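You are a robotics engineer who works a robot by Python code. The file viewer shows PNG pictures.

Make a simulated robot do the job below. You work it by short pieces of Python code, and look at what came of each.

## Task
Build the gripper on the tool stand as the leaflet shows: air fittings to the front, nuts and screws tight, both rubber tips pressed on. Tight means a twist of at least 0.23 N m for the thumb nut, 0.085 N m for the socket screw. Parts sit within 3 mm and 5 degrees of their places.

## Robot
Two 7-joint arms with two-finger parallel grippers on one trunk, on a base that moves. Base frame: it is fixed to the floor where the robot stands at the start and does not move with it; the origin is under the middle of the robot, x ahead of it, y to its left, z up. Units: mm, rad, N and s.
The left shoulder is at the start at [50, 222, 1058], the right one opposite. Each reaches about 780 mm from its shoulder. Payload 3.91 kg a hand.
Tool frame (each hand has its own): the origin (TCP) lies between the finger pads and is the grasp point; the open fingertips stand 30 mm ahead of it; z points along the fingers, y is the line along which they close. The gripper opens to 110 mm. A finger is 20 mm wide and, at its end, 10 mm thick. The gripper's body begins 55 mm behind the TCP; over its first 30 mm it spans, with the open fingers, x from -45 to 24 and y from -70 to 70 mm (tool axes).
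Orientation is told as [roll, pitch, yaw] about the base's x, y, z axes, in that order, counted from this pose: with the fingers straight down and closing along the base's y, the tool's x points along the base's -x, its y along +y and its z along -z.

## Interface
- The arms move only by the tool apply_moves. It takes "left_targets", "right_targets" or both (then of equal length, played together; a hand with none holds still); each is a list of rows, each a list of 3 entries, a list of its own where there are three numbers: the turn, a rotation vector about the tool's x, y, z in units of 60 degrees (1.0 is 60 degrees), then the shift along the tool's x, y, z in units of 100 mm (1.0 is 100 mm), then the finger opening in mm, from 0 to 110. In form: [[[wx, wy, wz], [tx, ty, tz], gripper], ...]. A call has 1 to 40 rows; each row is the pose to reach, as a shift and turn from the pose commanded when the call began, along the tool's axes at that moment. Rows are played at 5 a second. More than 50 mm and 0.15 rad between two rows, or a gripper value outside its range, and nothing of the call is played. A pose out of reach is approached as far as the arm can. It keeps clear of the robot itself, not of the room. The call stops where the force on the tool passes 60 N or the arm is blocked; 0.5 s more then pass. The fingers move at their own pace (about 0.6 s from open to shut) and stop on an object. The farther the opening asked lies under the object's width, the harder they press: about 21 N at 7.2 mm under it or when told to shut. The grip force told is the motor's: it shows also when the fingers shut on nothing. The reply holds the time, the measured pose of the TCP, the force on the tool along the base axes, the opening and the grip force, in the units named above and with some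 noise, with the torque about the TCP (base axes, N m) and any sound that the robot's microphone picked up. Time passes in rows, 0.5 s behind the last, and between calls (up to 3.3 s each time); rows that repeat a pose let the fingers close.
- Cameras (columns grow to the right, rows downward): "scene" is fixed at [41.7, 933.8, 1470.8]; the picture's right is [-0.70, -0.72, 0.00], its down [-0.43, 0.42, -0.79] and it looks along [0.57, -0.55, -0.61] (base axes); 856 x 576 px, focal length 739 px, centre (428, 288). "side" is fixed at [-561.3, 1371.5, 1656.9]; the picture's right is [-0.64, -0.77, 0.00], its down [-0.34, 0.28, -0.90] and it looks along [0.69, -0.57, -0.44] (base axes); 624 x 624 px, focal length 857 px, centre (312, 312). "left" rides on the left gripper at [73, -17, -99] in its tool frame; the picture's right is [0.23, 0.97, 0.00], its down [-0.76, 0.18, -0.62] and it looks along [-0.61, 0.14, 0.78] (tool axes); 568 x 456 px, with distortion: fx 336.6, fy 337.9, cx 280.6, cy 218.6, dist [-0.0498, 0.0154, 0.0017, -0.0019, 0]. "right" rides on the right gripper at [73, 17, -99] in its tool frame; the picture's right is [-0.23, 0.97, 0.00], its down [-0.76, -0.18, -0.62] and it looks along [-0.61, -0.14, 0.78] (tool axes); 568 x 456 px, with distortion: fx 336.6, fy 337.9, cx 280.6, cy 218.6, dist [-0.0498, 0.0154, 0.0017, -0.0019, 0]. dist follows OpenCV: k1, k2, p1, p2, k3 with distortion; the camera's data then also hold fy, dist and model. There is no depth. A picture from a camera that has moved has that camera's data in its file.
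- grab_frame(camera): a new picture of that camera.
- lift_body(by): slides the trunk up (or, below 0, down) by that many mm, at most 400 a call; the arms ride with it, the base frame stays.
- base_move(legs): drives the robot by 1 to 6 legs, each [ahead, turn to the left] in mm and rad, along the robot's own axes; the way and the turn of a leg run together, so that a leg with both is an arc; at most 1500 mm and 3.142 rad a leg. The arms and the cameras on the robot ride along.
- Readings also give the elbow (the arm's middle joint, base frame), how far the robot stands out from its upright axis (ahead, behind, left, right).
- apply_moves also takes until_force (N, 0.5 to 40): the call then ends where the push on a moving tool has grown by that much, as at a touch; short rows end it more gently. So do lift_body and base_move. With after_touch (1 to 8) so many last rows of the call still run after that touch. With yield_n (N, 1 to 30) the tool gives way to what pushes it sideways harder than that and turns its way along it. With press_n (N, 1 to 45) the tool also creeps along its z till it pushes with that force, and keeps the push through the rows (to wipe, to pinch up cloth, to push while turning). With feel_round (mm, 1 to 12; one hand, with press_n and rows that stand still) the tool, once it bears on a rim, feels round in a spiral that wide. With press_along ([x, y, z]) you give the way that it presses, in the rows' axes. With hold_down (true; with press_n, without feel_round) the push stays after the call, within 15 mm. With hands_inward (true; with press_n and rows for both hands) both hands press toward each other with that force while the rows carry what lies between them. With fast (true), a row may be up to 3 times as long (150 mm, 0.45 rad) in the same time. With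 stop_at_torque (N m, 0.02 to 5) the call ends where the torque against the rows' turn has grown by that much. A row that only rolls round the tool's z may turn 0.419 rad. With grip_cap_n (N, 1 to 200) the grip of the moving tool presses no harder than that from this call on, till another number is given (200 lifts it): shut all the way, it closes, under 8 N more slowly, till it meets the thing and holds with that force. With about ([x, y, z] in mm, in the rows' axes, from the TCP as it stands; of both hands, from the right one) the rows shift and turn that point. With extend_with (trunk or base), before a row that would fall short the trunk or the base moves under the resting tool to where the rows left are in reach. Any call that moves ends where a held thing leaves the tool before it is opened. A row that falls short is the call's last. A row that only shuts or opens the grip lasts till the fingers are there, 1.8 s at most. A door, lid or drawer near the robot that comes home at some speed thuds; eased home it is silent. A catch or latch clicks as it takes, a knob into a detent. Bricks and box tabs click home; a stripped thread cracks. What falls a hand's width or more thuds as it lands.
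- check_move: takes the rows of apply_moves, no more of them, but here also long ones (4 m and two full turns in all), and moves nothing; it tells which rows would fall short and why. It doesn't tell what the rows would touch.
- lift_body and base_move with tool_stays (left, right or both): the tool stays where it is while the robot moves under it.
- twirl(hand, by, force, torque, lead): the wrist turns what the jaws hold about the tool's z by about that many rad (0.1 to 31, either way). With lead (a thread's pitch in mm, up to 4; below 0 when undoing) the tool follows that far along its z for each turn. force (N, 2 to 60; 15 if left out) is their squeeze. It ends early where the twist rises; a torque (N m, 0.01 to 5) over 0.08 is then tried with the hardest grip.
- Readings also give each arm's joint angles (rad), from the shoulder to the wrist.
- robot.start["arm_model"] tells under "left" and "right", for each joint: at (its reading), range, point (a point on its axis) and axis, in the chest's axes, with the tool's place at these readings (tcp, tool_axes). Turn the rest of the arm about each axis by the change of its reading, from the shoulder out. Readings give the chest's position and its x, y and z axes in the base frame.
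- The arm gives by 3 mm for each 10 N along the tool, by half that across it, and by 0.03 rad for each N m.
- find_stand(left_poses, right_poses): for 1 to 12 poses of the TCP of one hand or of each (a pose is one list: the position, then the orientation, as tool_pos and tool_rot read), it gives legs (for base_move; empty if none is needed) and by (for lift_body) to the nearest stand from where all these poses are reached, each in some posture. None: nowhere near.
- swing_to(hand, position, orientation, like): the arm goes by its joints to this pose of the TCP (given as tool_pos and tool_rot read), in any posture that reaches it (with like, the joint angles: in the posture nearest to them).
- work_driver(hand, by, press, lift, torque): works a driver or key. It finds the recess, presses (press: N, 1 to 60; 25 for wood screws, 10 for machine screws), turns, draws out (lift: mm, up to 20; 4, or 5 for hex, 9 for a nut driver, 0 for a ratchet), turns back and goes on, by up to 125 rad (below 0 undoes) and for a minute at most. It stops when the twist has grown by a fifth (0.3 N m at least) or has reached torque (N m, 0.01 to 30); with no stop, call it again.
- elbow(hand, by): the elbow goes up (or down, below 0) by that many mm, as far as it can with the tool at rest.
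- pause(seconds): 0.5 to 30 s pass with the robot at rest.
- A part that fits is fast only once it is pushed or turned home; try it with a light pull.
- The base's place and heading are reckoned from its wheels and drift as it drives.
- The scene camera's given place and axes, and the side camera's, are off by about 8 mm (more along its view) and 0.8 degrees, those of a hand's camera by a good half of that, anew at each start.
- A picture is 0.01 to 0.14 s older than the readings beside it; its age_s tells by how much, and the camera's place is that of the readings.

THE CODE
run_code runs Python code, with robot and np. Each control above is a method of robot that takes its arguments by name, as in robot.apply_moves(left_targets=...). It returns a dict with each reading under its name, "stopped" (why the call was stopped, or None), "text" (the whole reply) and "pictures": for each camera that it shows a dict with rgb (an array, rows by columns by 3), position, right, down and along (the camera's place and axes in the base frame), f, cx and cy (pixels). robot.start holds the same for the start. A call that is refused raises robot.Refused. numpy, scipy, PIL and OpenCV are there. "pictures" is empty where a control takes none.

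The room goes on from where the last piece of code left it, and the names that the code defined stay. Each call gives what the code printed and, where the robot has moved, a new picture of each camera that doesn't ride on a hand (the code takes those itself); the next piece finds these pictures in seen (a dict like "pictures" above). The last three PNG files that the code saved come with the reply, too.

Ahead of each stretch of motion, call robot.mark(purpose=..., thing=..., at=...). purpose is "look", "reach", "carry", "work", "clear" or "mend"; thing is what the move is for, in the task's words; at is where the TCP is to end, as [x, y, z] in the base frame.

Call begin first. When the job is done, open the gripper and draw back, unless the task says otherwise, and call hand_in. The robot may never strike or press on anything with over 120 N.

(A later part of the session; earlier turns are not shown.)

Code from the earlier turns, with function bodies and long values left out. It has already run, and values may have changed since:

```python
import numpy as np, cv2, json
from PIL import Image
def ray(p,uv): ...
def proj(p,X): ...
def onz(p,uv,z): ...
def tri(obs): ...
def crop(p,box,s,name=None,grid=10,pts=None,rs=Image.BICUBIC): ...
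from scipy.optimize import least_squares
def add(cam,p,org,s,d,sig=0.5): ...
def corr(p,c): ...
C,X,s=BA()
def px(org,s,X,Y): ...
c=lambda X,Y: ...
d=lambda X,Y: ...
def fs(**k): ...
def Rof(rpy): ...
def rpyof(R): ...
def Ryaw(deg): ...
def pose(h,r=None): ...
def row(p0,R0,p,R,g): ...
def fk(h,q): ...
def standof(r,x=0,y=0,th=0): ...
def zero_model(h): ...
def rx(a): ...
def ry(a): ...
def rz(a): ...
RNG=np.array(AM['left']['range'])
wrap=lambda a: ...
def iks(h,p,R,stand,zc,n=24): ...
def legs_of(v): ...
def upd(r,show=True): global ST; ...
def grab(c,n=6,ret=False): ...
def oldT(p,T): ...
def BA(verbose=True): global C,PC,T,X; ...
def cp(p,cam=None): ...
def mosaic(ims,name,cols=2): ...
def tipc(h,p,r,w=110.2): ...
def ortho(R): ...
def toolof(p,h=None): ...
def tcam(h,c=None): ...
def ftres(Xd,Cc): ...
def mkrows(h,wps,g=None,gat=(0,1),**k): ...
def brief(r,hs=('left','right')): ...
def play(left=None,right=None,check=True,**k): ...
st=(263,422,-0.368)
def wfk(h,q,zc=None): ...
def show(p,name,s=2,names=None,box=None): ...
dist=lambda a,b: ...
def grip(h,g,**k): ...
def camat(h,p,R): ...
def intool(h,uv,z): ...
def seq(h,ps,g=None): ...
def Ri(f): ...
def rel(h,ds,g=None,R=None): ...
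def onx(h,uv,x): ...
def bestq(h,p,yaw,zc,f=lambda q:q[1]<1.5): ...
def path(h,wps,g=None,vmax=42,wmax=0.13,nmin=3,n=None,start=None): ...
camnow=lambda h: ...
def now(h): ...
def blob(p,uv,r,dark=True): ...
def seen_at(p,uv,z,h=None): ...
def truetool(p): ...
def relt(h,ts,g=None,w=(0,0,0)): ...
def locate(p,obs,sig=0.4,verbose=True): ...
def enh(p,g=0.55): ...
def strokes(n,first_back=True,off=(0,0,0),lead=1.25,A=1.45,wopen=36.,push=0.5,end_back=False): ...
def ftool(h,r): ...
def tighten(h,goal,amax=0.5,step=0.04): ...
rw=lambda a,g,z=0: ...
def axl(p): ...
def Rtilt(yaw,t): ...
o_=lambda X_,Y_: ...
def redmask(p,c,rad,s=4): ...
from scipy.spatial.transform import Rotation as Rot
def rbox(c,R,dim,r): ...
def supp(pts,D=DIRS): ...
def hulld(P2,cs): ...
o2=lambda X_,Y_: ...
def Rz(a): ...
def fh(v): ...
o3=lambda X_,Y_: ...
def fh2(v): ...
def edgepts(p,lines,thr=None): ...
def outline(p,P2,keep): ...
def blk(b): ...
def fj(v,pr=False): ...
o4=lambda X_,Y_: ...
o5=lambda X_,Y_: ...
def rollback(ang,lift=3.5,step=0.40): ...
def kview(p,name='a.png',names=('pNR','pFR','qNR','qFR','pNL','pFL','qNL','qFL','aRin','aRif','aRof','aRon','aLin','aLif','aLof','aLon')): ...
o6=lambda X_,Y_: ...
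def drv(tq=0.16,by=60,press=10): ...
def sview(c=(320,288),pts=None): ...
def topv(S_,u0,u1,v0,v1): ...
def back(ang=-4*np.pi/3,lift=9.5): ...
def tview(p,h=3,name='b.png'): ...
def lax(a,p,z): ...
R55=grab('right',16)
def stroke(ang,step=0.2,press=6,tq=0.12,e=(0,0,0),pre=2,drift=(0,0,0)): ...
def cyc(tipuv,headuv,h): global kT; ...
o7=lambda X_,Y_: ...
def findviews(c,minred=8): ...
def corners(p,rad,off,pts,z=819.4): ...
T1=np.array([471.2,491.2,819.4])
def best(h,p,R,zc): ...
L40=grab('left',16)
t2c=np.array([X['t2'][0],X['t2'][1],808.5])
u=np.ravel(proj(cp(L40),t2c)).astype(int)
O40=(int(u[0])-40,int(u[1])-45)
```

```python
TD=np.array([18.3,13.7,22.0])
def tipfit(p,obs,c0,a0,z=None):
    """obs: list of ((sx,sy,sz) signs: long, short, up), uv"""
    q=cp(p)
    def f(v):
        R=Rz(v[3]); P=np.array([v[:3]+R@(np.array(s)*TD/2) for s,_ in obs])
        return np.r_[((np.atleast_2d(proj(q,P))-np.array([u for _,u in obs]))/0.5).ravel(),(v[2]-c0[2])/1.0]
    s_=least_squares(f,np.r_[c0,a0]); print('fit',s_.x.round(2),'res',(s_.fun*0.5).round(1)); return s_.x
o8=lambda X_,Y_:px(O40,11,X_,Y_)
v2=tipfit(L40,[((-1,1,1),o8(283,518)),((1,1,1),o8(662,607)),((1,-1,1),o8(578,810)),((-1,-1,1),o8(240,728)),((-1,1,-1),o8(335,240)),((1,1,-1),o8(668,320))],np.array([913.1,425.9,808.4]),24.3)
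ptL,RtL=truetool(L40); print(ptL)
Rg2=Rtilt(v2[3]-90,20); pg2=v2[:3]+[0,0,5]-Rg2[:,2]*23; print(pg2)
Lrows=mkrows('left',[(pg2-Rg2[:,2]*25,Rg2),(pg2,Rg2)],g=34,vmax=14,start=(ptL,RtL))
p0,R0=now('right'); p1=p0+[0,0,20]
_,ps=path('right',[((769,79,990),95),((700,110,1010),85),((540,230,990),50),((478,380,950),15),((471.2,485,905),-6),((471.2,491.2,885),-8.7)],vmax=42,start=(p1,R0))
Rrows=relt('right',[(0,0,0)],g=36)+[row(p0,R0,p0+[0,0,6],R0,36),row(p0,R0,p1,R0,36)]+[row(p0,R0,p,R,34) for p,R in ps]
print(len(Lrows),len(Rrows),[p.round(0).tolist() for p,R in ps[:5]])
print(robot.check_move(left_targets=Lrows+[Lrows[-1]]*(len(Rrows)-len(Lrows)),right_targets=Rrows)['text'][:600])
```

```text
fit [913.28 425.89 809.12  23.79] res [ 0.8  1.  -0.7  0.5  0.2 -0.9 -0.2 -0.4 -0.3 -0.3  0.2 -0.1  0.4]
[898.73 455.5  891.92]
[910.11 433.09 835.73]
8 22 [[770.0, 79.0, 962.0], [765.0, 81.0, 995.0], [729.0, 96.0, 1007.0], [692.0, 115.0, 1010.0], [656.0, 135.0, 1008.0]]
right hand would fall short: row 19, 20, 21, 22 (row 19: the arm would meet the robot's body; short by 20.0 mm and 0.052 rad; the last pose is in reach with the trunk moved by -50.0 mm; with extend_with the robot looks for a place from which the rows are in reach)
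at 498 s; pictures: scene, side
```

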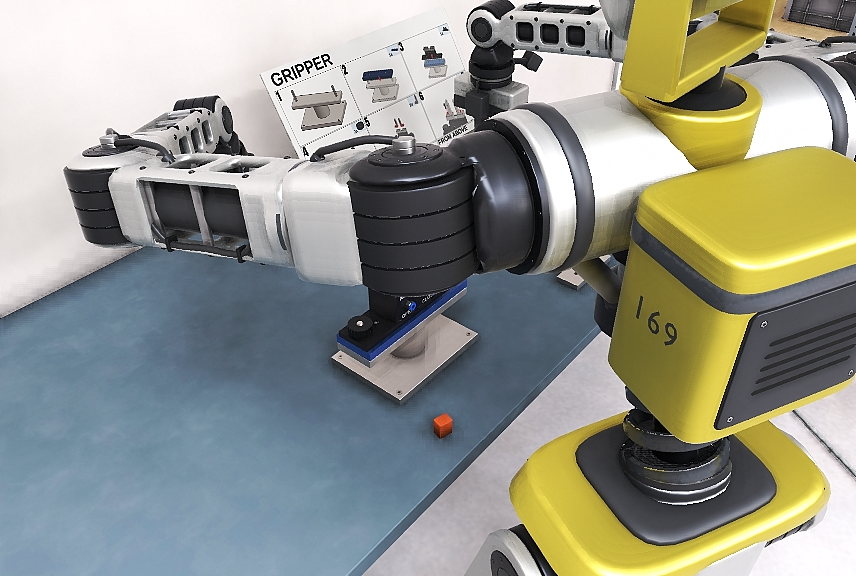

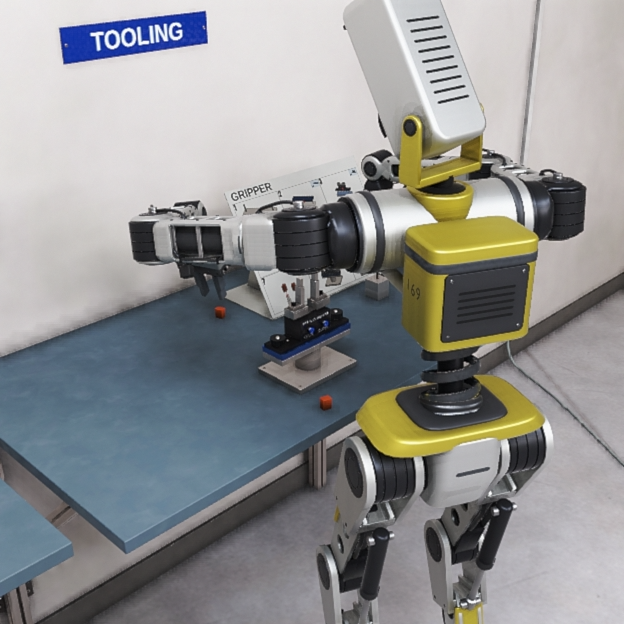

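```python
def chk(h,wps,start=None):
    p0,R0=now(h); rows_=[row(p0,R0,np.array(p,float),R,34) for p,R in wps]
    t=robot.check_move(**{h+'_targets':rows_})['text']; return t[:210].replace('\n',' ')
for yaw,ts in((-8.7,(0,-8,-15,-25)),(171.3,(0,-10,10)),(81.3,(0,10,25))):
    for t in ts:
        R=Rtilt(yaw,t); p=T1+[0,0,-6]-R[:,2]*22
        print(yaw,t,(-R[:,2]).round(2),chk('right',[((560,230,1000),Ryaw((95+yaw)/2)),(p-R[:,2]*55,R),(p,R)]))
```

```text
-8.7 0 [-0. -0.  1.] right hand would fall short: row 2, 3 (row 2: the arm would meet the robot's body; short by 49.0 mm and 0.14 rad; the last pose is in reach with the trunk moved by -100.0 mm; with extend_with the robot looks fo
-8.7 -8 [ 0.14 -0.02  0.99] right hand would fall short: row 2, 3 (row 2: the arm would meet the robot's body; short by 9.0 mm and 0.035 rad; the last pose is in reach with the trunk moved by -100.0 mm; with extend_with the robot looks fo
-8.7 -15 [ 0.26 -0.04  0.97] every row is in reach
-8.7 -25 [ 0.42 -0.06  0.91] every row is in reach
171.3 0 [-0. -0.  1.] every row is in reach
171.3 -10 [-0.17  0.03  0.98] right hand would fall short: row 2, 3 (row 2: the arm would meet the robot's body; short by 11.0 mm and 0.017 rad; the last pose is in reach with the trunk moved by -50.0 mm; with extend_with the robot looks fo
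171.3 10 [ 0.17 -0.03  0.98] every row is in reach
81.3 0 [-0. -0.  1.] every row is in reach
81.3 10 [-0.03 -0.17  0.98] every row is in reach
81.3 25 [-0.06 -0.42  0.91] every row is in reach
at 498 s; pictures: scene, side
```

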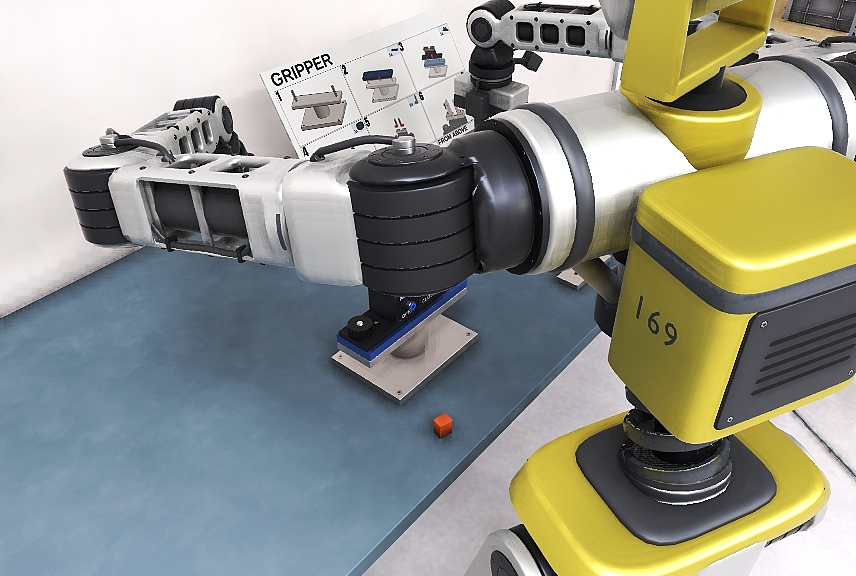

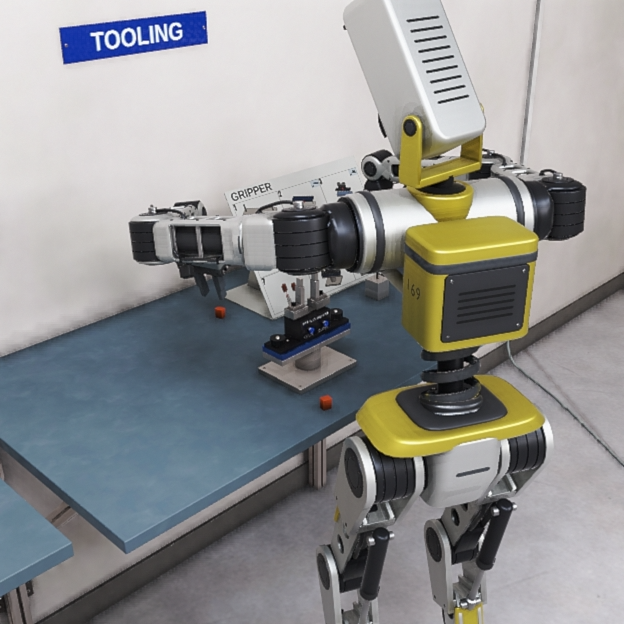

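```python
p0,R0=now('right'); p1=p0+[0,0,20]
_,ps=path('right',[((769,79,992),95),((700,110,1012),93),((545,230,995),88),((478,380,955),84),((471.2,484,908),81.5),((471.2,491.2,888),81.3)],vmax=42,start=(p1,R0))
Rrows=relt('right',[(0,0,0)],g=36)+[row(p0,R0,p0+[0,0,6],R0,36),row(p0,R0,p1,R0,36)]+[row(p0,R0,p,R,32) if p[0]<700 else row(p0,R0,p,R,36) for p,R in ps]
Lr=[[[0,0,0],[0,0,0],34.]]*(len(Rrows)-len(Lrows))+Lrows
robot.mark(purpose='reach',thing='rubber tips',at=[471.2,491.2,888])
r=play(left=Lr,right=Rrows)
R62=grab('right',12); L41=grab('left',12)
a=crop(R62,(200,40,380,220),4,None,20); b=crop(L41,(200,80,380,260),4,None,20)
im=Image.new('RGB',(1440,720)); im.paste(a,(0,0)); im.paste(b,(720,0)); im.save('a.png')
```

```text
t 502.9 stopped: None
  > left joints allow a turn about the tool's z of: [2.443, -3.491]
  > right joints allow a turn about the tool's z of: [0.524, -3.316]
left [910.86 432.96 834.66] [ -0.12 -20.21 -66.26] F [0.3, 0.0, -0.2] M [-0.02, 0.0, -0.03] w 34.1 gf 0.1 q [ 1.23  0.58 -1.54  0.94  1.61 -0.95 -0.5 ] zc 1190.7
right [472.9  493.27 887.88] [-0.58 -0.06 81.2 ] F [0.3, 0.2, 0.0] M [0.01, 0.0, 0.02] w 32.1 gf 0.0 q [ 1.28 -0.32 -1.81  1.79  1.26 -1.5   0.37] zc 1190.7
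at 503 s; pictures: scene, side, a.png
```

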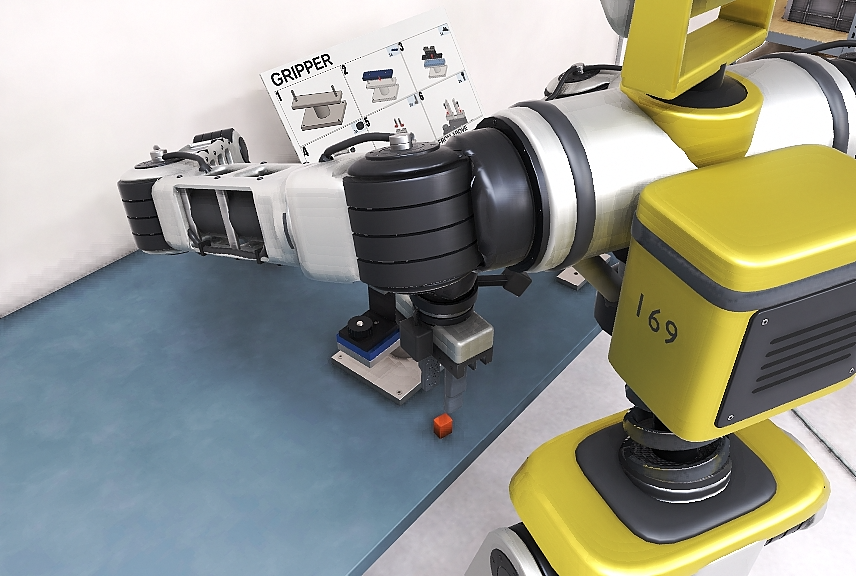

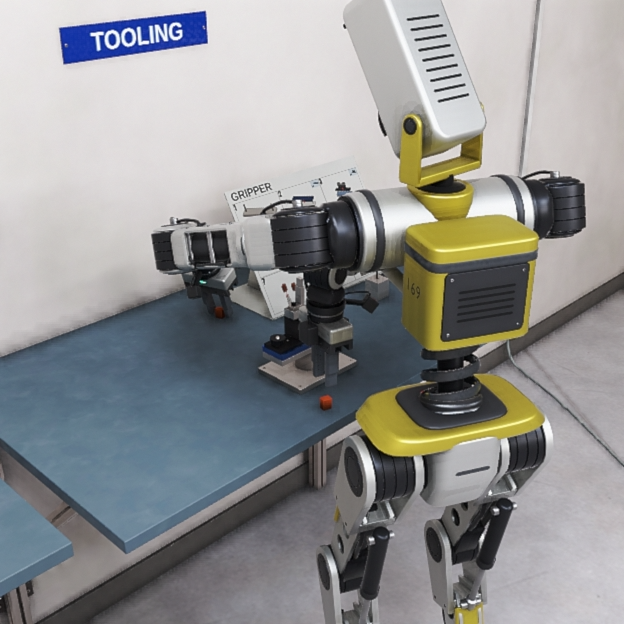

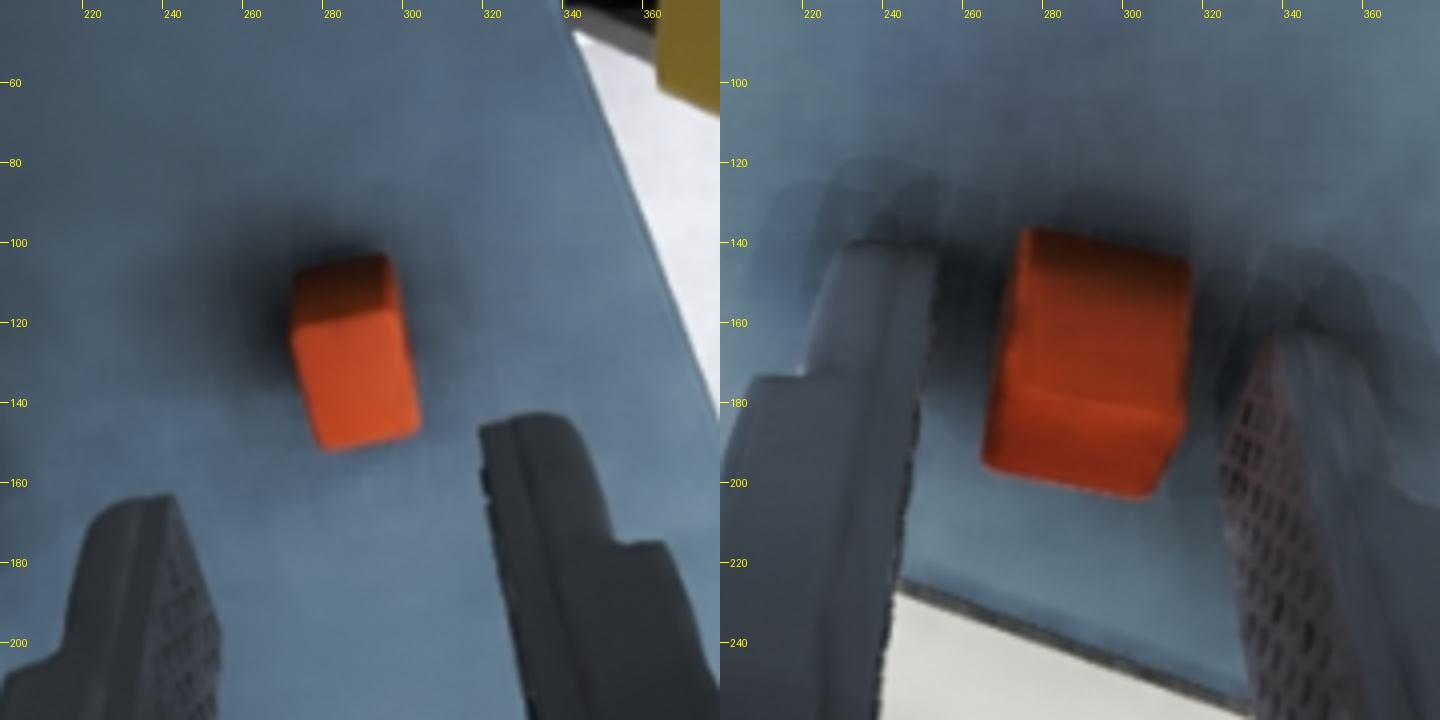

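```python
oa=lambda X_,Y_:px((200,40),4,X_,Y_); ob=lambda X_,Y_:px((200,80),4,X_-720,Y_)
v1=tipfit(R62,[((-1,-1,1),oa(288,329)),((-1,1,1),oa(399,306)),((1,1,1),oa(424,432)),((1,-1,1),oa(321,456)),((-1,-1,-1),oa(293,272)),((-1,1,-1),oa(389,251))],np.array([471.2,491.2,808.4]),81.3)
ptR,RtR=truetool(R62); print('R',ptR,RtR.T@(v1[:3]-ptR))
v2=tipfit(L41,[((-1,1,1),ob(996,385)),((1,1,1),ob(1189,420)),((1,-1,1),ob(1152,502)),((-1,-1,1),ob(978,467)),((-1,1,-1),ob(1021,224)),((1,1,-1),ob(1192,262))],np.array([913.1,425.9,808.4]),24.3)
ptL,RtL=truetool(L41); print('L',ptL,RtL.T@(v2[:3]+[0,0,5]-ptL),np.degrees(rpyof(RtL)))
```

```text
fit [471.89 492.19 808.86  81.09] res [ 0.8  0.4 -1.   0.3 -0.6  0.6  0.6 -0.3  0.4 -0.5 -0.1 -0.6  0.2]
R [474.11 492.44 887.05] [ 0.66  2.96 78.17]
fit [914.14 425.79 808.04  24.93] res [ 1.   0.8 -0.7  0.9 -0.5 -0.5  0.1  0.5  0.1 -0.5 -0.1 -1.3 -0.2]
L [911.63 432.82 834.61] [ 0.46 -0.49 22.82] [ -0.07 -20.2  -66.29]
at 503 s; pictures: none, as the robot has not moved
```

```python
Rg1=Ryaw(81.2); pg1=np.array([v1[0],v1[1],834.5])
Rr=mkrows('right',[(pg1+[0,0,22],Rg1),(pg1,Rg1)],g=28,vmax=14,start=(ptR,RtR))
Lr=relt('left',[(0.3,-0.4,0)],g=26)+relt('left',[(0.3,-0.4,0)]*3,g=0)
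robot.mark(purpose='reach',thing='rubber tips',at=[float(v) for v in pg1])
r=play(left=Lr,right=Rr)
R63=grab('right',12); L42=grab('left',12)
a=crop(R63,(200,80,380,260),4,None,20); b=crop(L42,(200,80,380,260),4,None,20)
im=Image.new('RGB',(1440,720)); im.paste(a,(0,0)); im.paste(b,(720,0)); im.save('a.png')
```

```text
t 504.8 stopped: None
  > left joints allow a turn about the tool's z of: [2.443, -3.491]
  > right joints allow a turn about the tool's z of: [0.524, -3.316]
left [910.51 433.27 835.95] [ -0.1  -20.18 -66.25] F [0.4, 0.2, 0.2] M [0.01, 0.02, -0.01] w 18.0 gf 21.1 q [ 1.23  0.59 -1.54  0.95  1.6  -0.95 -0.49] zc 1188.7
right [469.55 492.41 836.45] [ 0.23  0.   81.17] F [0.2, 0.0, -0.7] M [-0.01, 0.01, 0.0] w 28.3 gf 0.1 q [ 1.21 -0.33 -1.93  1.71  1.2  -1.4   0.35] zc 1188.7
at 505 s; pictures: scene, side, a.png
```

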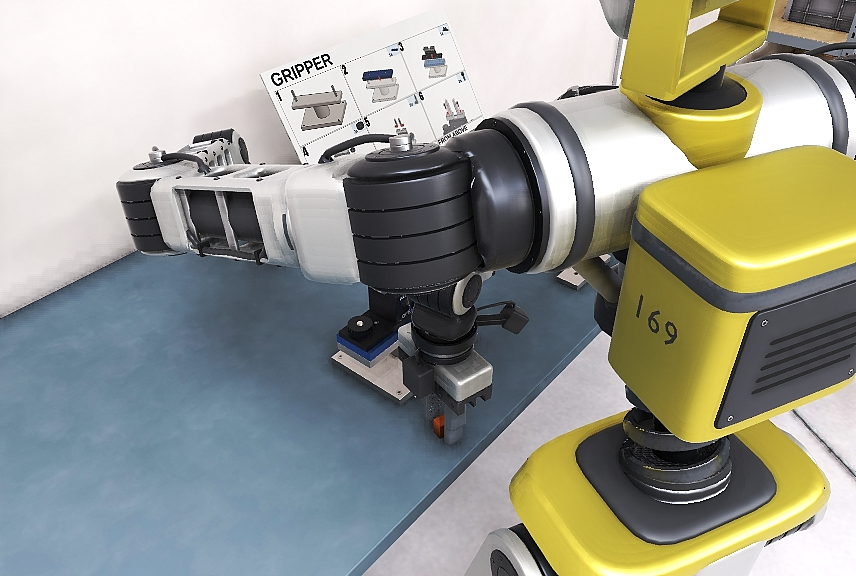

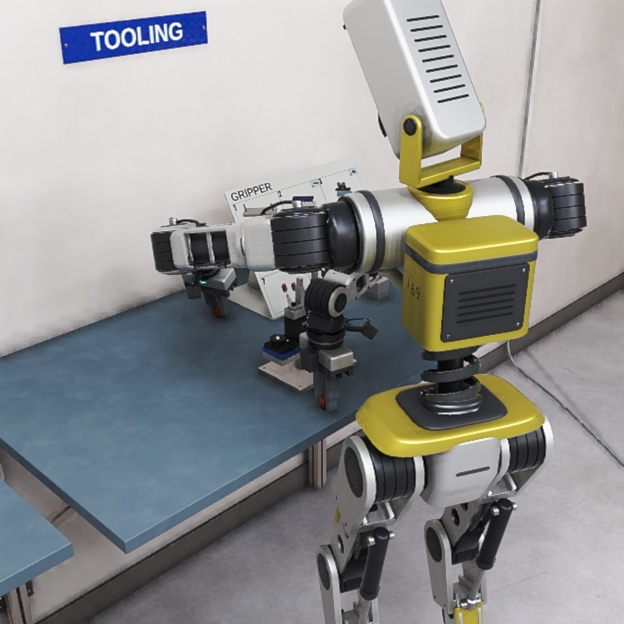

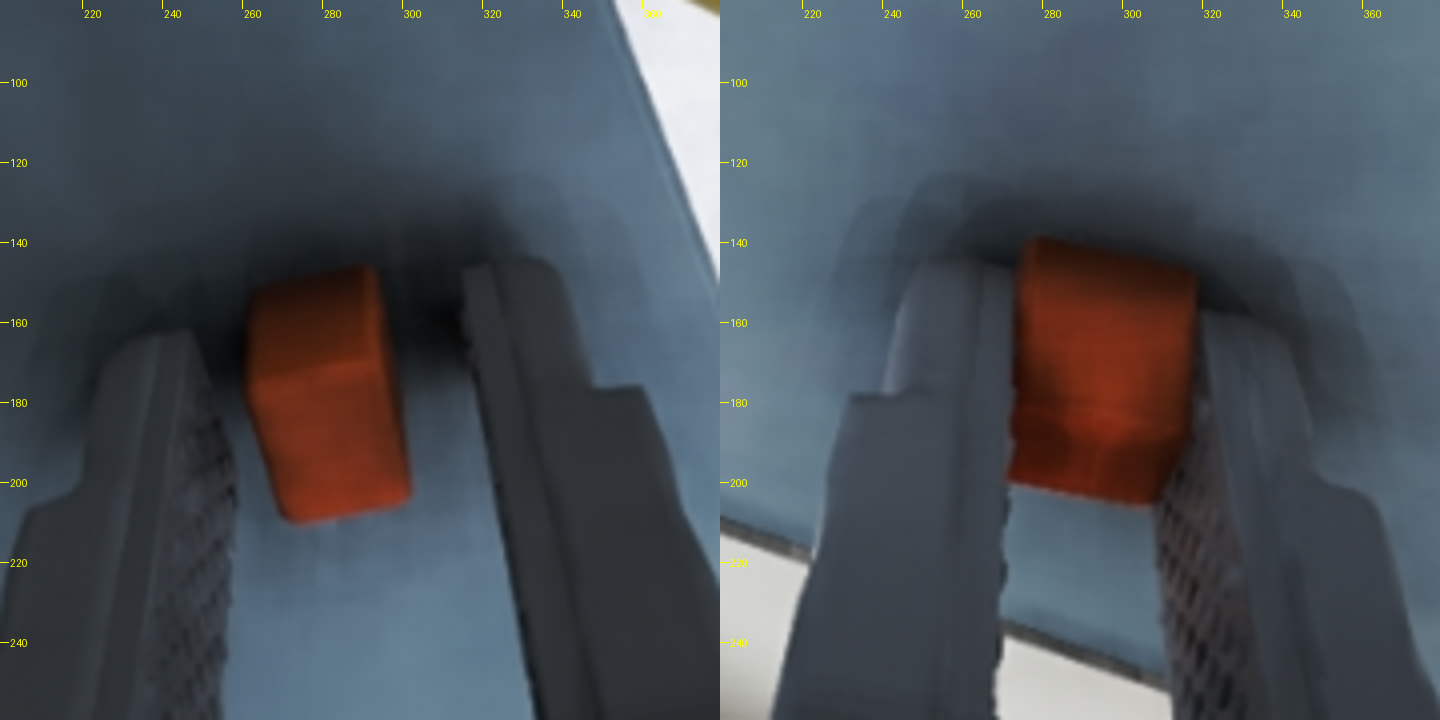

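```python
oa=lambda X_,Y_:px((200,80),4,X_,Y_)
v1=tipfit(R63,[((-1,-1,1),oa(243,382)),((-1,1,1),oa(385,355)),((1,1,1),oa(415,500)),((1,-1,1),oa(284,528)),((-1,-1,-1),oa(250,287)),((-1,1,-1),oa(376,261))],np.array([471.2,491.2,808.4]),81.3)
ptR,RtR=truetool(R63); eR=RtR.T@(v1[:3]-ptR); print('R',ptR,eR)
d_=(eR[0],eR[1],eR[2]-26)
Rr=relt('right',[d_],g=24)+relt('right',[d_],g=18)+relt('right',[d_]*4,g=0)
pL0,RL0=now('left')
Lr=mkrows('left',[(pL0+[0,2,14],RL0),(pL0+[-14,30,70],RL0)],g=0,vmax=25)
robot.mark(purpose='reach',thing='rubber tips',at=[float(v) for v in ptR+RtR@np.array(d_)])
r=play(left=Lr,right=Rr)
R64=grab('right',12); L43=grab('left',12)
a=crop(R64,(240,120,330,230),8,None,10); b=crop(L43,(250,120,340,230),8,None,10)
im=Image.new('RGB',(1440,880)); im.paste(a,(0,0)); im.paste(b,(720,0)); im.save('a.png')
```

```text
fit [471.39 492.21 809.06  80.1 ] res [ 0.8  0.2 -1.1  0.5 -0.6  1.1  1.  -0.3  0.9 -1.1 -0.9 -0.6  0.3]
R [470.   492.33 836.69] [-0.12 -1.45 27.63]
t 506.6 stopped: None
  > left joints allow a turn about the tool's z of: [2.618, -3.316]
  > right joints allow a turn about the tool's z of: [0.524, -3.316]
left [896.01 461.18 906.93] [ -0.05 -20.17 -66.3 ] F [0.0, 0.0, 0.5] M [0.0, 0.04, 0.0] w 18.0 gf 21.4 q [ 1.36  0.78 -1.56  1.23  1.6  -1.06 -0.38] zc 1187.3
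right [471.23 492.26 834.27] [ 0.25  0.01 81.19] F [0.1, -0.2, -0.1] M [0.0, -0.02, 0.01] w 14.0 gf 21.1 q [ 1.18 -0.32 -1.92  1.71  1.18 -1.41  0.34] zc 1187.3
at 507 s; pictures: scene, side, a.png
```

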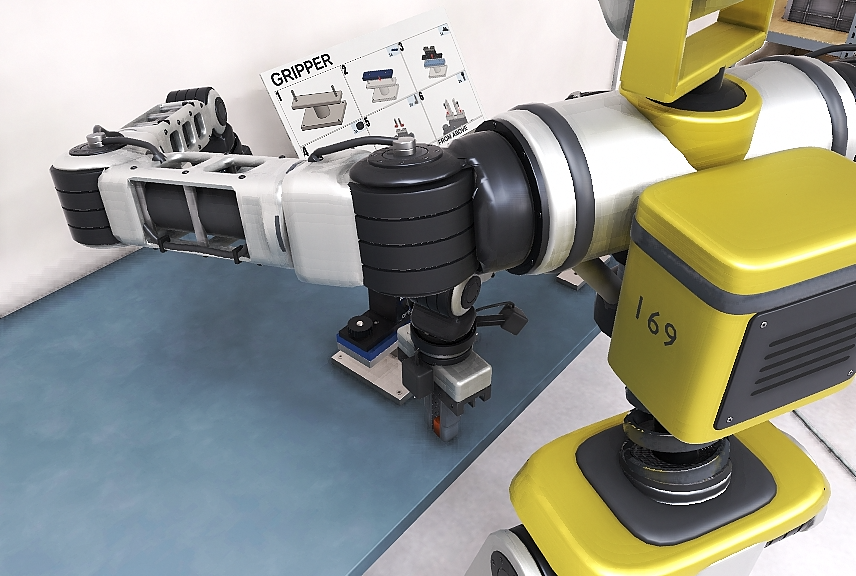

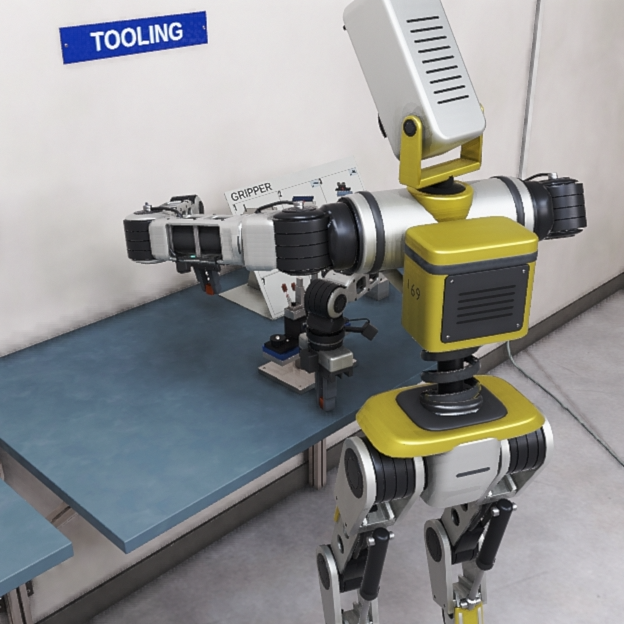

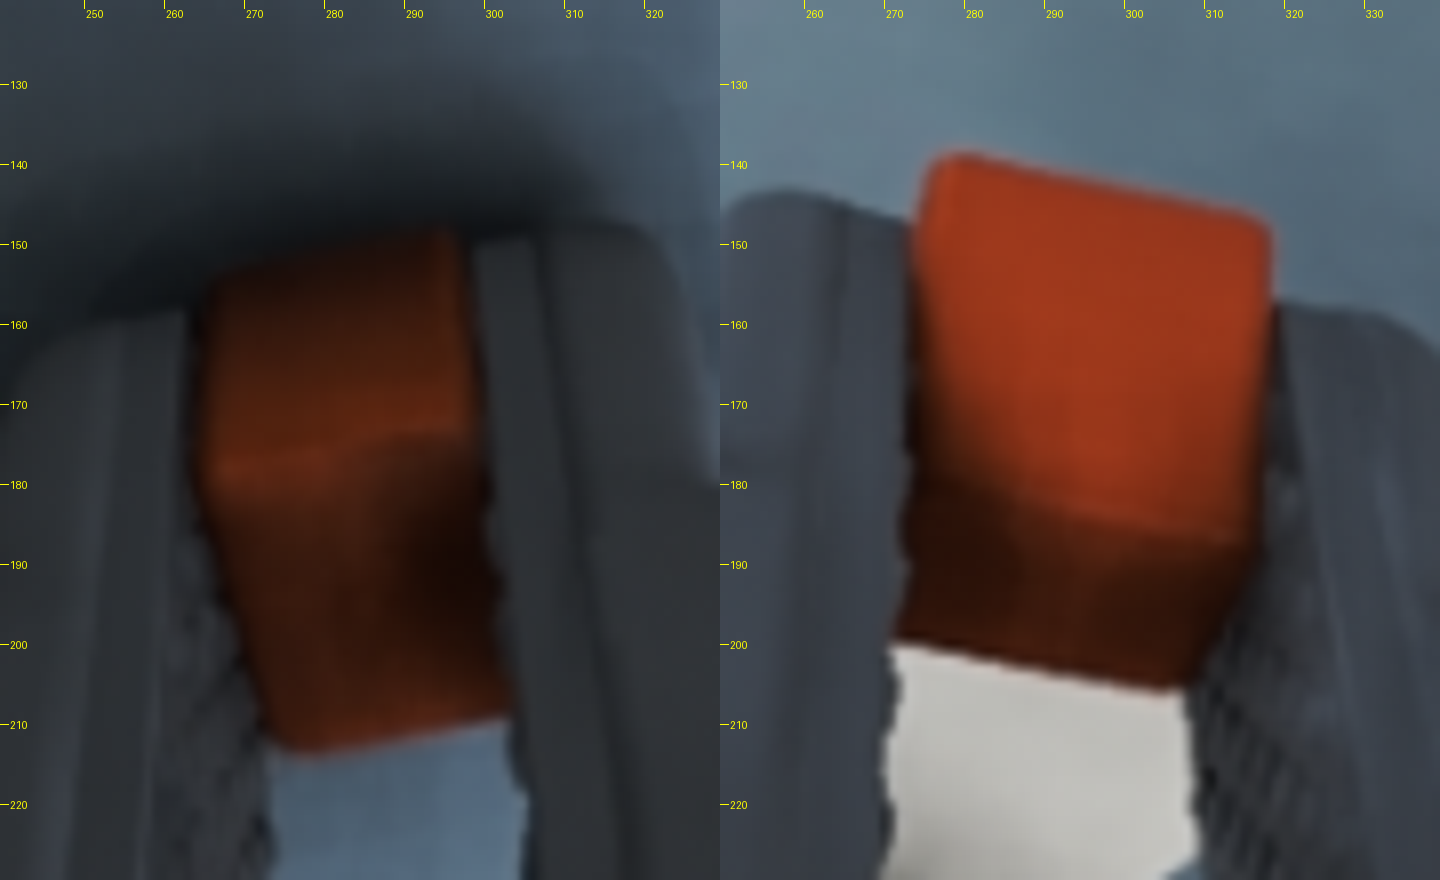

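```python
pt55,Rt55=locate(R55,[('stL',o6(259,443)),('qFL',o6(282,36)),('aLof',o6(402,408)),('aLin',o6(694,534)),('aRif',o6(840,317)),('aRin',o6(855,500))])
for nm,c in(('R',[(976,492),(1035,483),(1042,588),(980,599)]),('L',[(612,574),(673,563),(689,657),(630,668)])):
    P=np.array([onz(cp(R55),o6(*u_),1007) for u_ in c]); print(nm,[axl(p_)[:2].round(1).tolist() for p_ in P],axl(P.mean(0)))
spR=lax(-20.4,0,1007)
Rp=Ryaw(185.45); tgt=spR+[0,0,12+37]
rows_=mkrows('right',[((471.3,492,875),81.5),((480,478,975),100),((525,445,1056),143),((588,412,1066),178),(tgt,185.45)],g=0,vmax=36)
print(len(rows_),robot.check_move(right_targets=rows_)['text'][:300])
```

```text
resid [-0.  -0.   0.2 -0.6 -0.1  0.5  0.2 -0.3 -0.2  0.3  0.  -0. ] corr [-0.2   0.49 -0.04] [ 1.71 -0.04  0.67]
R [[-16.7, 7.6], [-23.1, 7.4], [-23.6, -4.9], [-16.6, -4.8]] [ -20.01    1.34 1007.  ]
L [[24.2, 6.4], [17.2, 6.3], [17.0, -5.2], [24.0, -5.1]] [  20.6     0.59 1007.  ]
19 every row is in reach
at 507 s; pictures: scene, side
```

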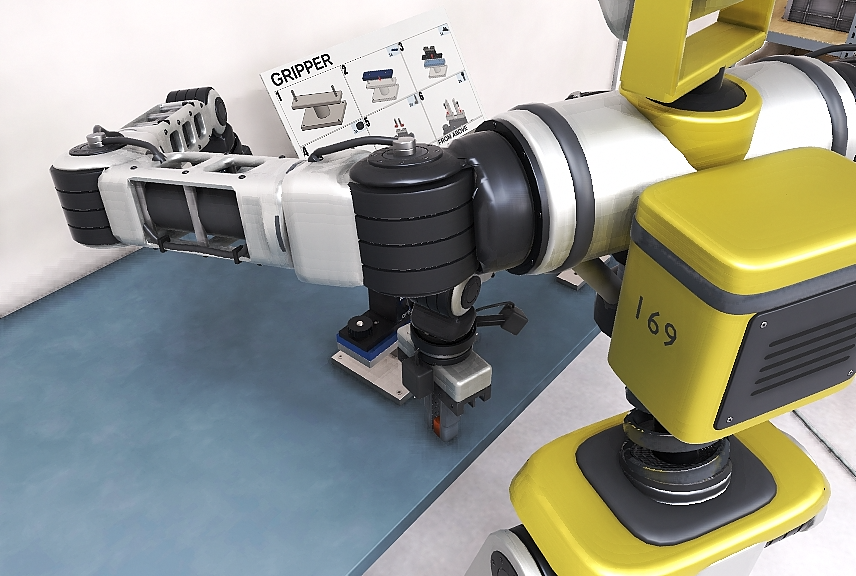

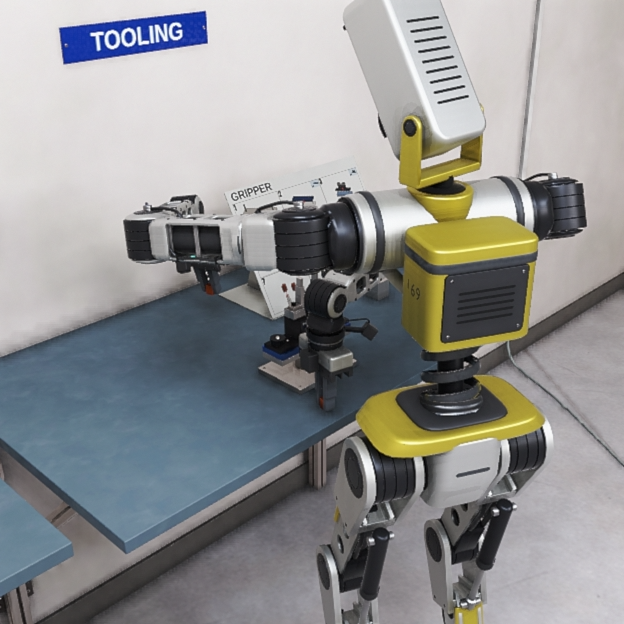

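```python
spR=lax(-20.1,0.7,1007); tgt=spR+[0,0,15+37]
rows_=mkrows('right',[((471.3,492,875),81.5),((480,478,975),100),((525,445,1058),143),((588,412,1068),178),(tgt,185.45)],g=0,vmax=36)
robot.mark(purpose='carry',thing='rubber tip',at=[float(v) for v in tgt])
r=play(right=rows_)
R65=grab('right',16); S65=sview(); crop(R65,(150,40,370,230),5,'a.png',20)
```

```text
t 510.7 stopped: None
  > right joints allow a turn about the tool's z of: [4.887, -1.047]
right [ 608.48  404.52 1057.19] [  -0.48    0.04 -174.72] F [0.5, 0.9, 0.0] M [-0.02, -0.02, 0.01] w 14.0 gf 21.2 q [ 1.61 -0.08 -1.42  1.61  1.61 -1.71 -1.91] zc 1191.6
at 511 s; pictures: scene, side, c.png, a.png
```

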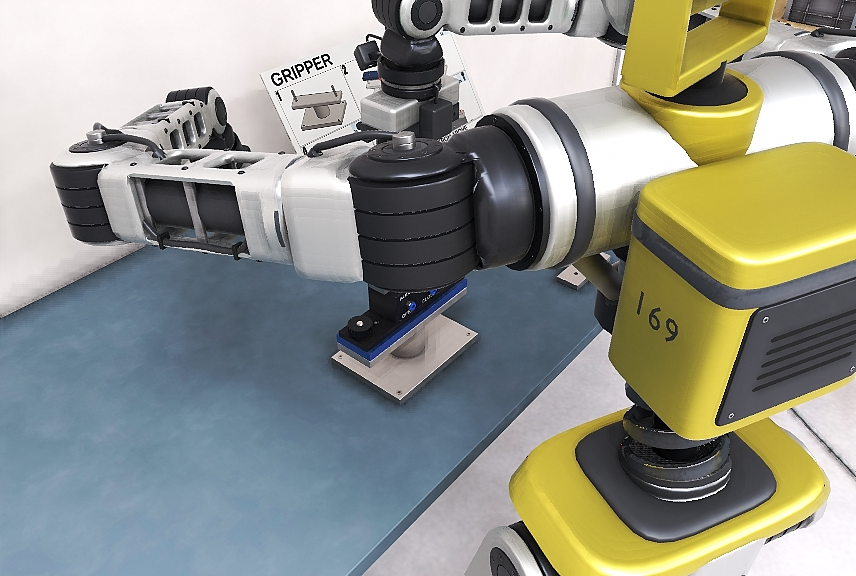

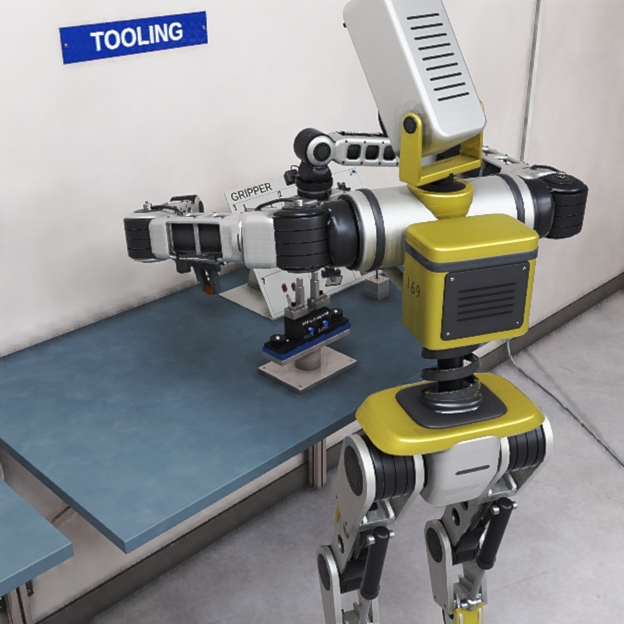

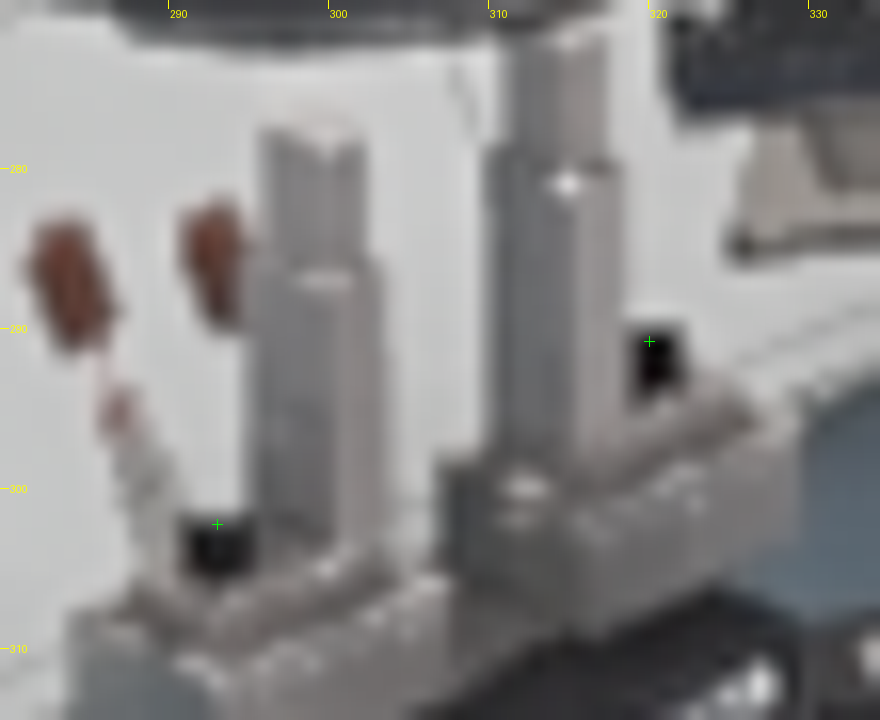

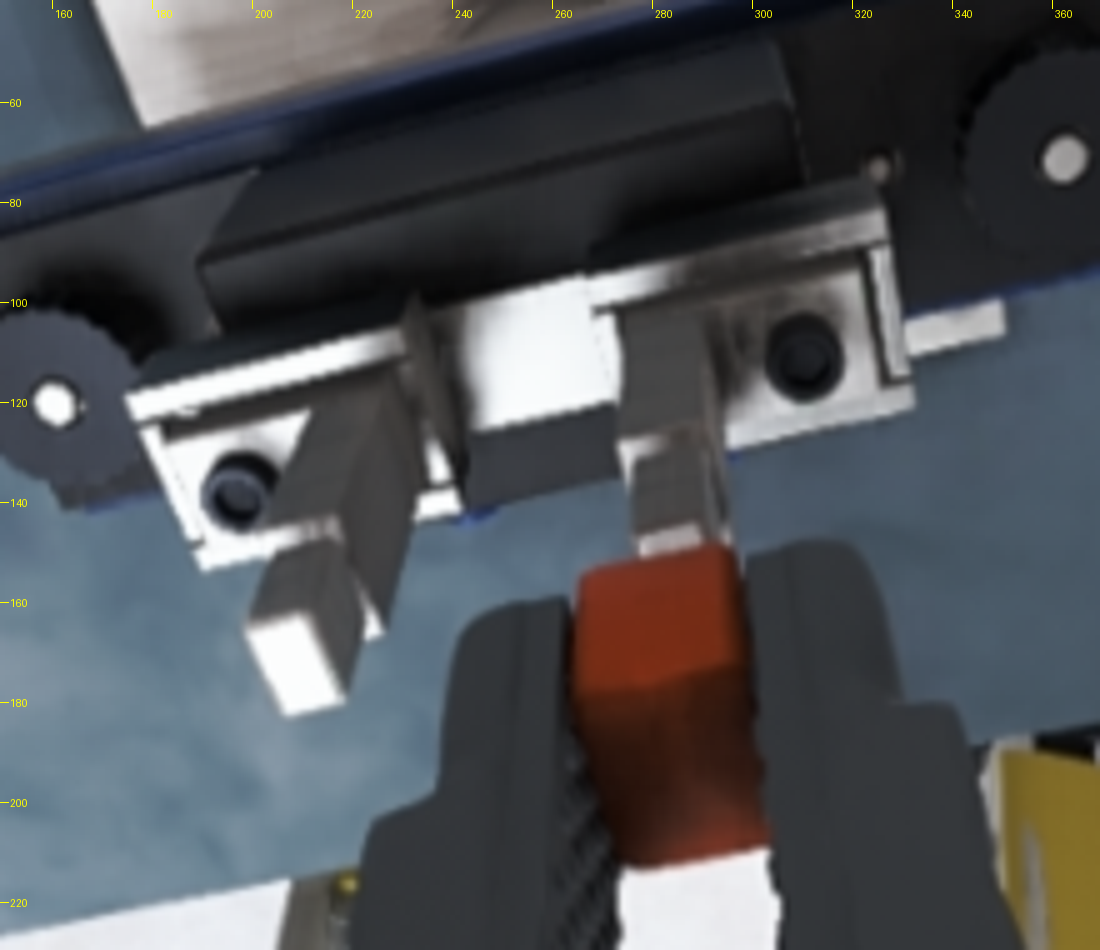

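```python
q=dict(R65); q['rgb']=np.clip((R65['rgb']/255.)**0.7*255,0,255).astype(np.uint8)
crop(q,(255,115,315,220),10,'a.png',10); crop(q,(190,135,240,190),14,'b.png',10)
o9=lambda X_,Y_:px((150,40),5,X_,Y_)
pt65,Rt65=locate(R65,[('stL',o9(53,403)),('stR',o9(1065,158)),('aLof',o9(125,398)),('aLon',o9(202,571)),('aLin',o9(461,513)),('aRof',o9(884,207)),('aRon',o9(915,404)),('pNR',o9(1006,332))])
print(pt65,axl(pt65),np.degrees(rpyof(Rt65)))
```

```text
resid [ 0.4 -0.1  0.1  0.1 -0.6 -0.2 -0.1  0.2  0.1 -0.7 -0.2 -0.   0.2  0.7
  0.1 -0. ] corr [ 0.9  -0.37 -1.39] [0.47 1.03 2.86]
[ 609.39  403.95 1057.69] [ -21.22    2.37 1057.69] [  -0.4     0.07 -174.77]
at 511 s; pictures: a.png, b.png
```

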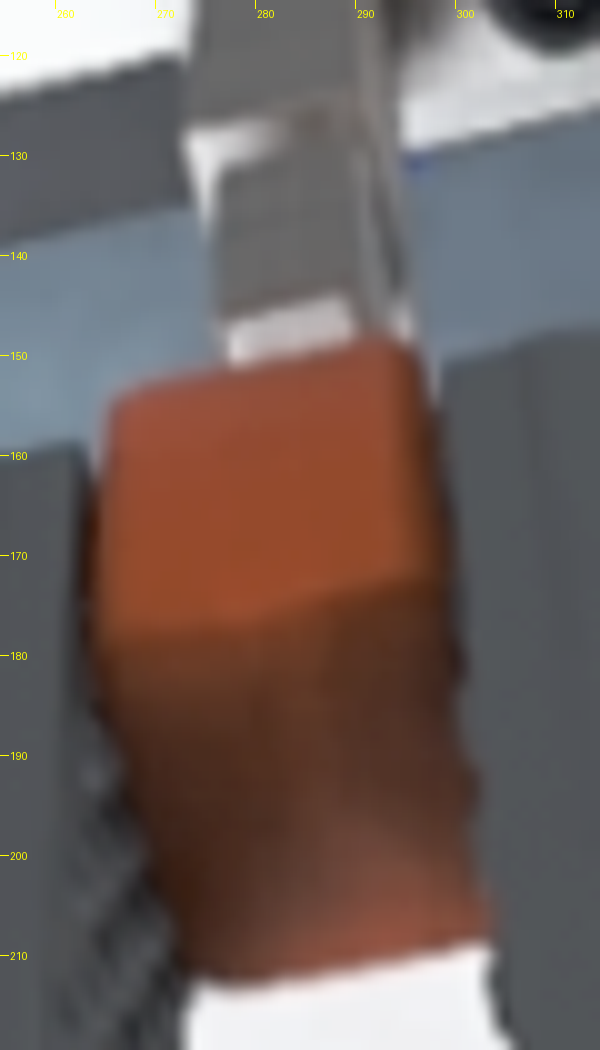

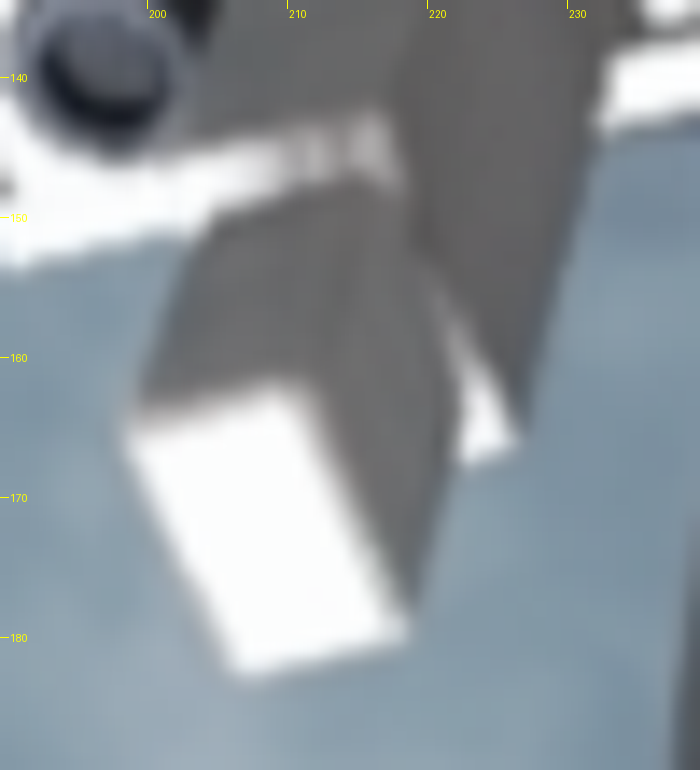

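```python
ob=lambda X_,Y_:px((190,135),14,X_,Y_); oa=lambda X_,Y_:px((255,115),10,X_,Y_)
cl=[ob(115,420),ob(305,372),ob(420,642),ob(232,690)]
for z in(1004,1005.3,1007):
    P=np.array([onz(cp(R65),u_,z) for u_ in cl]); print('L',[axl(p_)[:2].round(1).tolist() for p_ in P],axl(P.mean(0)),np.ravel(proj(cp(S65),P.mean(0))).round(1))
    P=np.array([onz(cp(R65),u_,z) for u_ in(oa(218,320),oa(358,287))]); print('R',[axl(p_)[:2].round(1).tolist() for p_ in P])
for z in(987.3,989): print('Rbase',[axl(onz(cp(R65),u_,z))[:2].round(1).tolist() for u_ in(oa(213,168),oa(355,135),oa(182,128))],'Lsh',[axl(onz(cp(R65),u_,z))[:2].round(1).tolist() for u_ in(ob(388,102),ob(525,450))])
def heldfit(h,obs,Rt0,c0,dims):
    def f(v):
        R=Rot.from_rotvec([0,v[3],0]).as_matrix()@Rt0
        P=np.array([v[:3]+R@(np.array(s)*dims/2) for s,_ in obs])
        return np.r_[((np.atleast_2d(proj(tcam(h),P))-np.array([u for _,u in obs]))/0.6).ravel(),(v[:3]-c0)/[3,1,1.0],v[3]/0.015]
    s_=least_squares(f,np.r_[c0,0]); R=Rot.from_rotvec([0,s_.x[3],0]).as_matrix()@Rt0
    print('held',s_.x[:3].round(2),np.degrees(s_.x[3]).round(2),(s_.fun[:-4]*.6).round(1)); return s_.x[:3],R
# tool-aligned box: x long, y short, z down
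cT,RT=heldfit('right',[((1,-1,1),oa(106,392)),((1,1,1),oa(412,327)),((1,-1,-1),oa(88,652)),((1,1,-1),oa(445,572)),((-1,-1,-1),oa(187,1002)),((-1,1,-1),oa(500,940))],np.eye(3),np.array([0,0,26.]),np.array([18.3,14,22.]))
mT=cT+RT@[0,0,11]; print(mT,axl(pt65+Rt65@mT))
```

```text
L [[24.7, 4.6], [17.1, 4.8], [17.0, -7.2], [24.7, -7.5]] [  20.89   -1.32 1004.  ] [299.2 278.1]
R [[-17.2, 4.8], [-24.4, 4.9]]
L [[24.2, 5.2], [16.7, 5.4], [16.5, -6.4], [24.2, -6.8]] [  20.4    -0.66 1005.3 ] [299.2 277.3]
R [[-17.4, 5.4], [-24.5, 5.5]]
L [[23.5, 6.0], [16.1, 6.2], [15.9, -5.5], [23.5, -5.8]] [  19.76    0.21 1007.  ] [299.1 276.2]
R [[-17.6, 6.2], [-24.7, 6.3]]
Rbase [[-17.0, 5.6], [-24.8, 5.7], [-15.9, 8.2]] Lsh [[15.7, 7.3], [15.5, -8.6]]
Rbase [[-17.2, 6.3], [-24.9, 6.4], [-16.1, 8.9]] Lsh [[15.1, 8.0], [15.0, -7.8]]
held [-1.23 -0.52 26.3 ] -0.16 [-0.3 -0.  -0.5 -0.1 -0.2 -0.5 -1.5  0.4  1.   0.1  1.6  0.2]
[-1.26 -0.52 37.3 ] [ -20.43    1.15 1020.4 ]
at 511 s; pictures: none, as the robot has not moved
```

```python
spR=lax(-20.9,-0.5,1005.3)
e=Rt65.T@(spR-pt65)-mT; print(e); dn=Rt65.T@np.array([0,0,-1.])
zs=[-10,-6,-3.5,-2,-1,0,1,2,3,4.5,6,8,10,12,14,16,18]
robot.mark(purpose='work',thing='rubber tip',at=[float(v) for v in spR+[0,0,37.3-18]])
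r=play(right=relt('right',[e+dn*z for z in zs],g=0),until_force=4)
R66=grab('right',12); q=dict(R66); q['rgb']=np.clip((R66['rgb']/255.)**0.7*255,0,255).astype(np.uint8); crop(q,(245,110,325,220),8,'a.png',10)
print(now('right')[0][2]-37.3)
```

```text
[-1.67  0.58 15.09]
t 514.2 stopped: stopped in row 15 (right hand): the force on the tool changed by as much as was asked; the commanded pose now lies on the row's line, as far along as the tool got
  > right joints allow a turn about the tool's z of: [4.887, -1.047]
  > stopped in row 15 (right hand): the force on the tool changed by as much as was asked; the commanded pose now lies on the row's line, as far along as the tool got
right [ 606.39  404.66 1033.32] [  -0.26   -0.34 -174.65] F [-0.4, 0.5, -1.5] M [0.04, 0.01, 0.03] w 14.0 gf 20.9 q [ 1.56 -0.07 -1.46  1.63  1.57 -1.68 -1.9 ] zc 1191.5
996.0205738630959
at 514 s; pictures: scene, side, a.png
```

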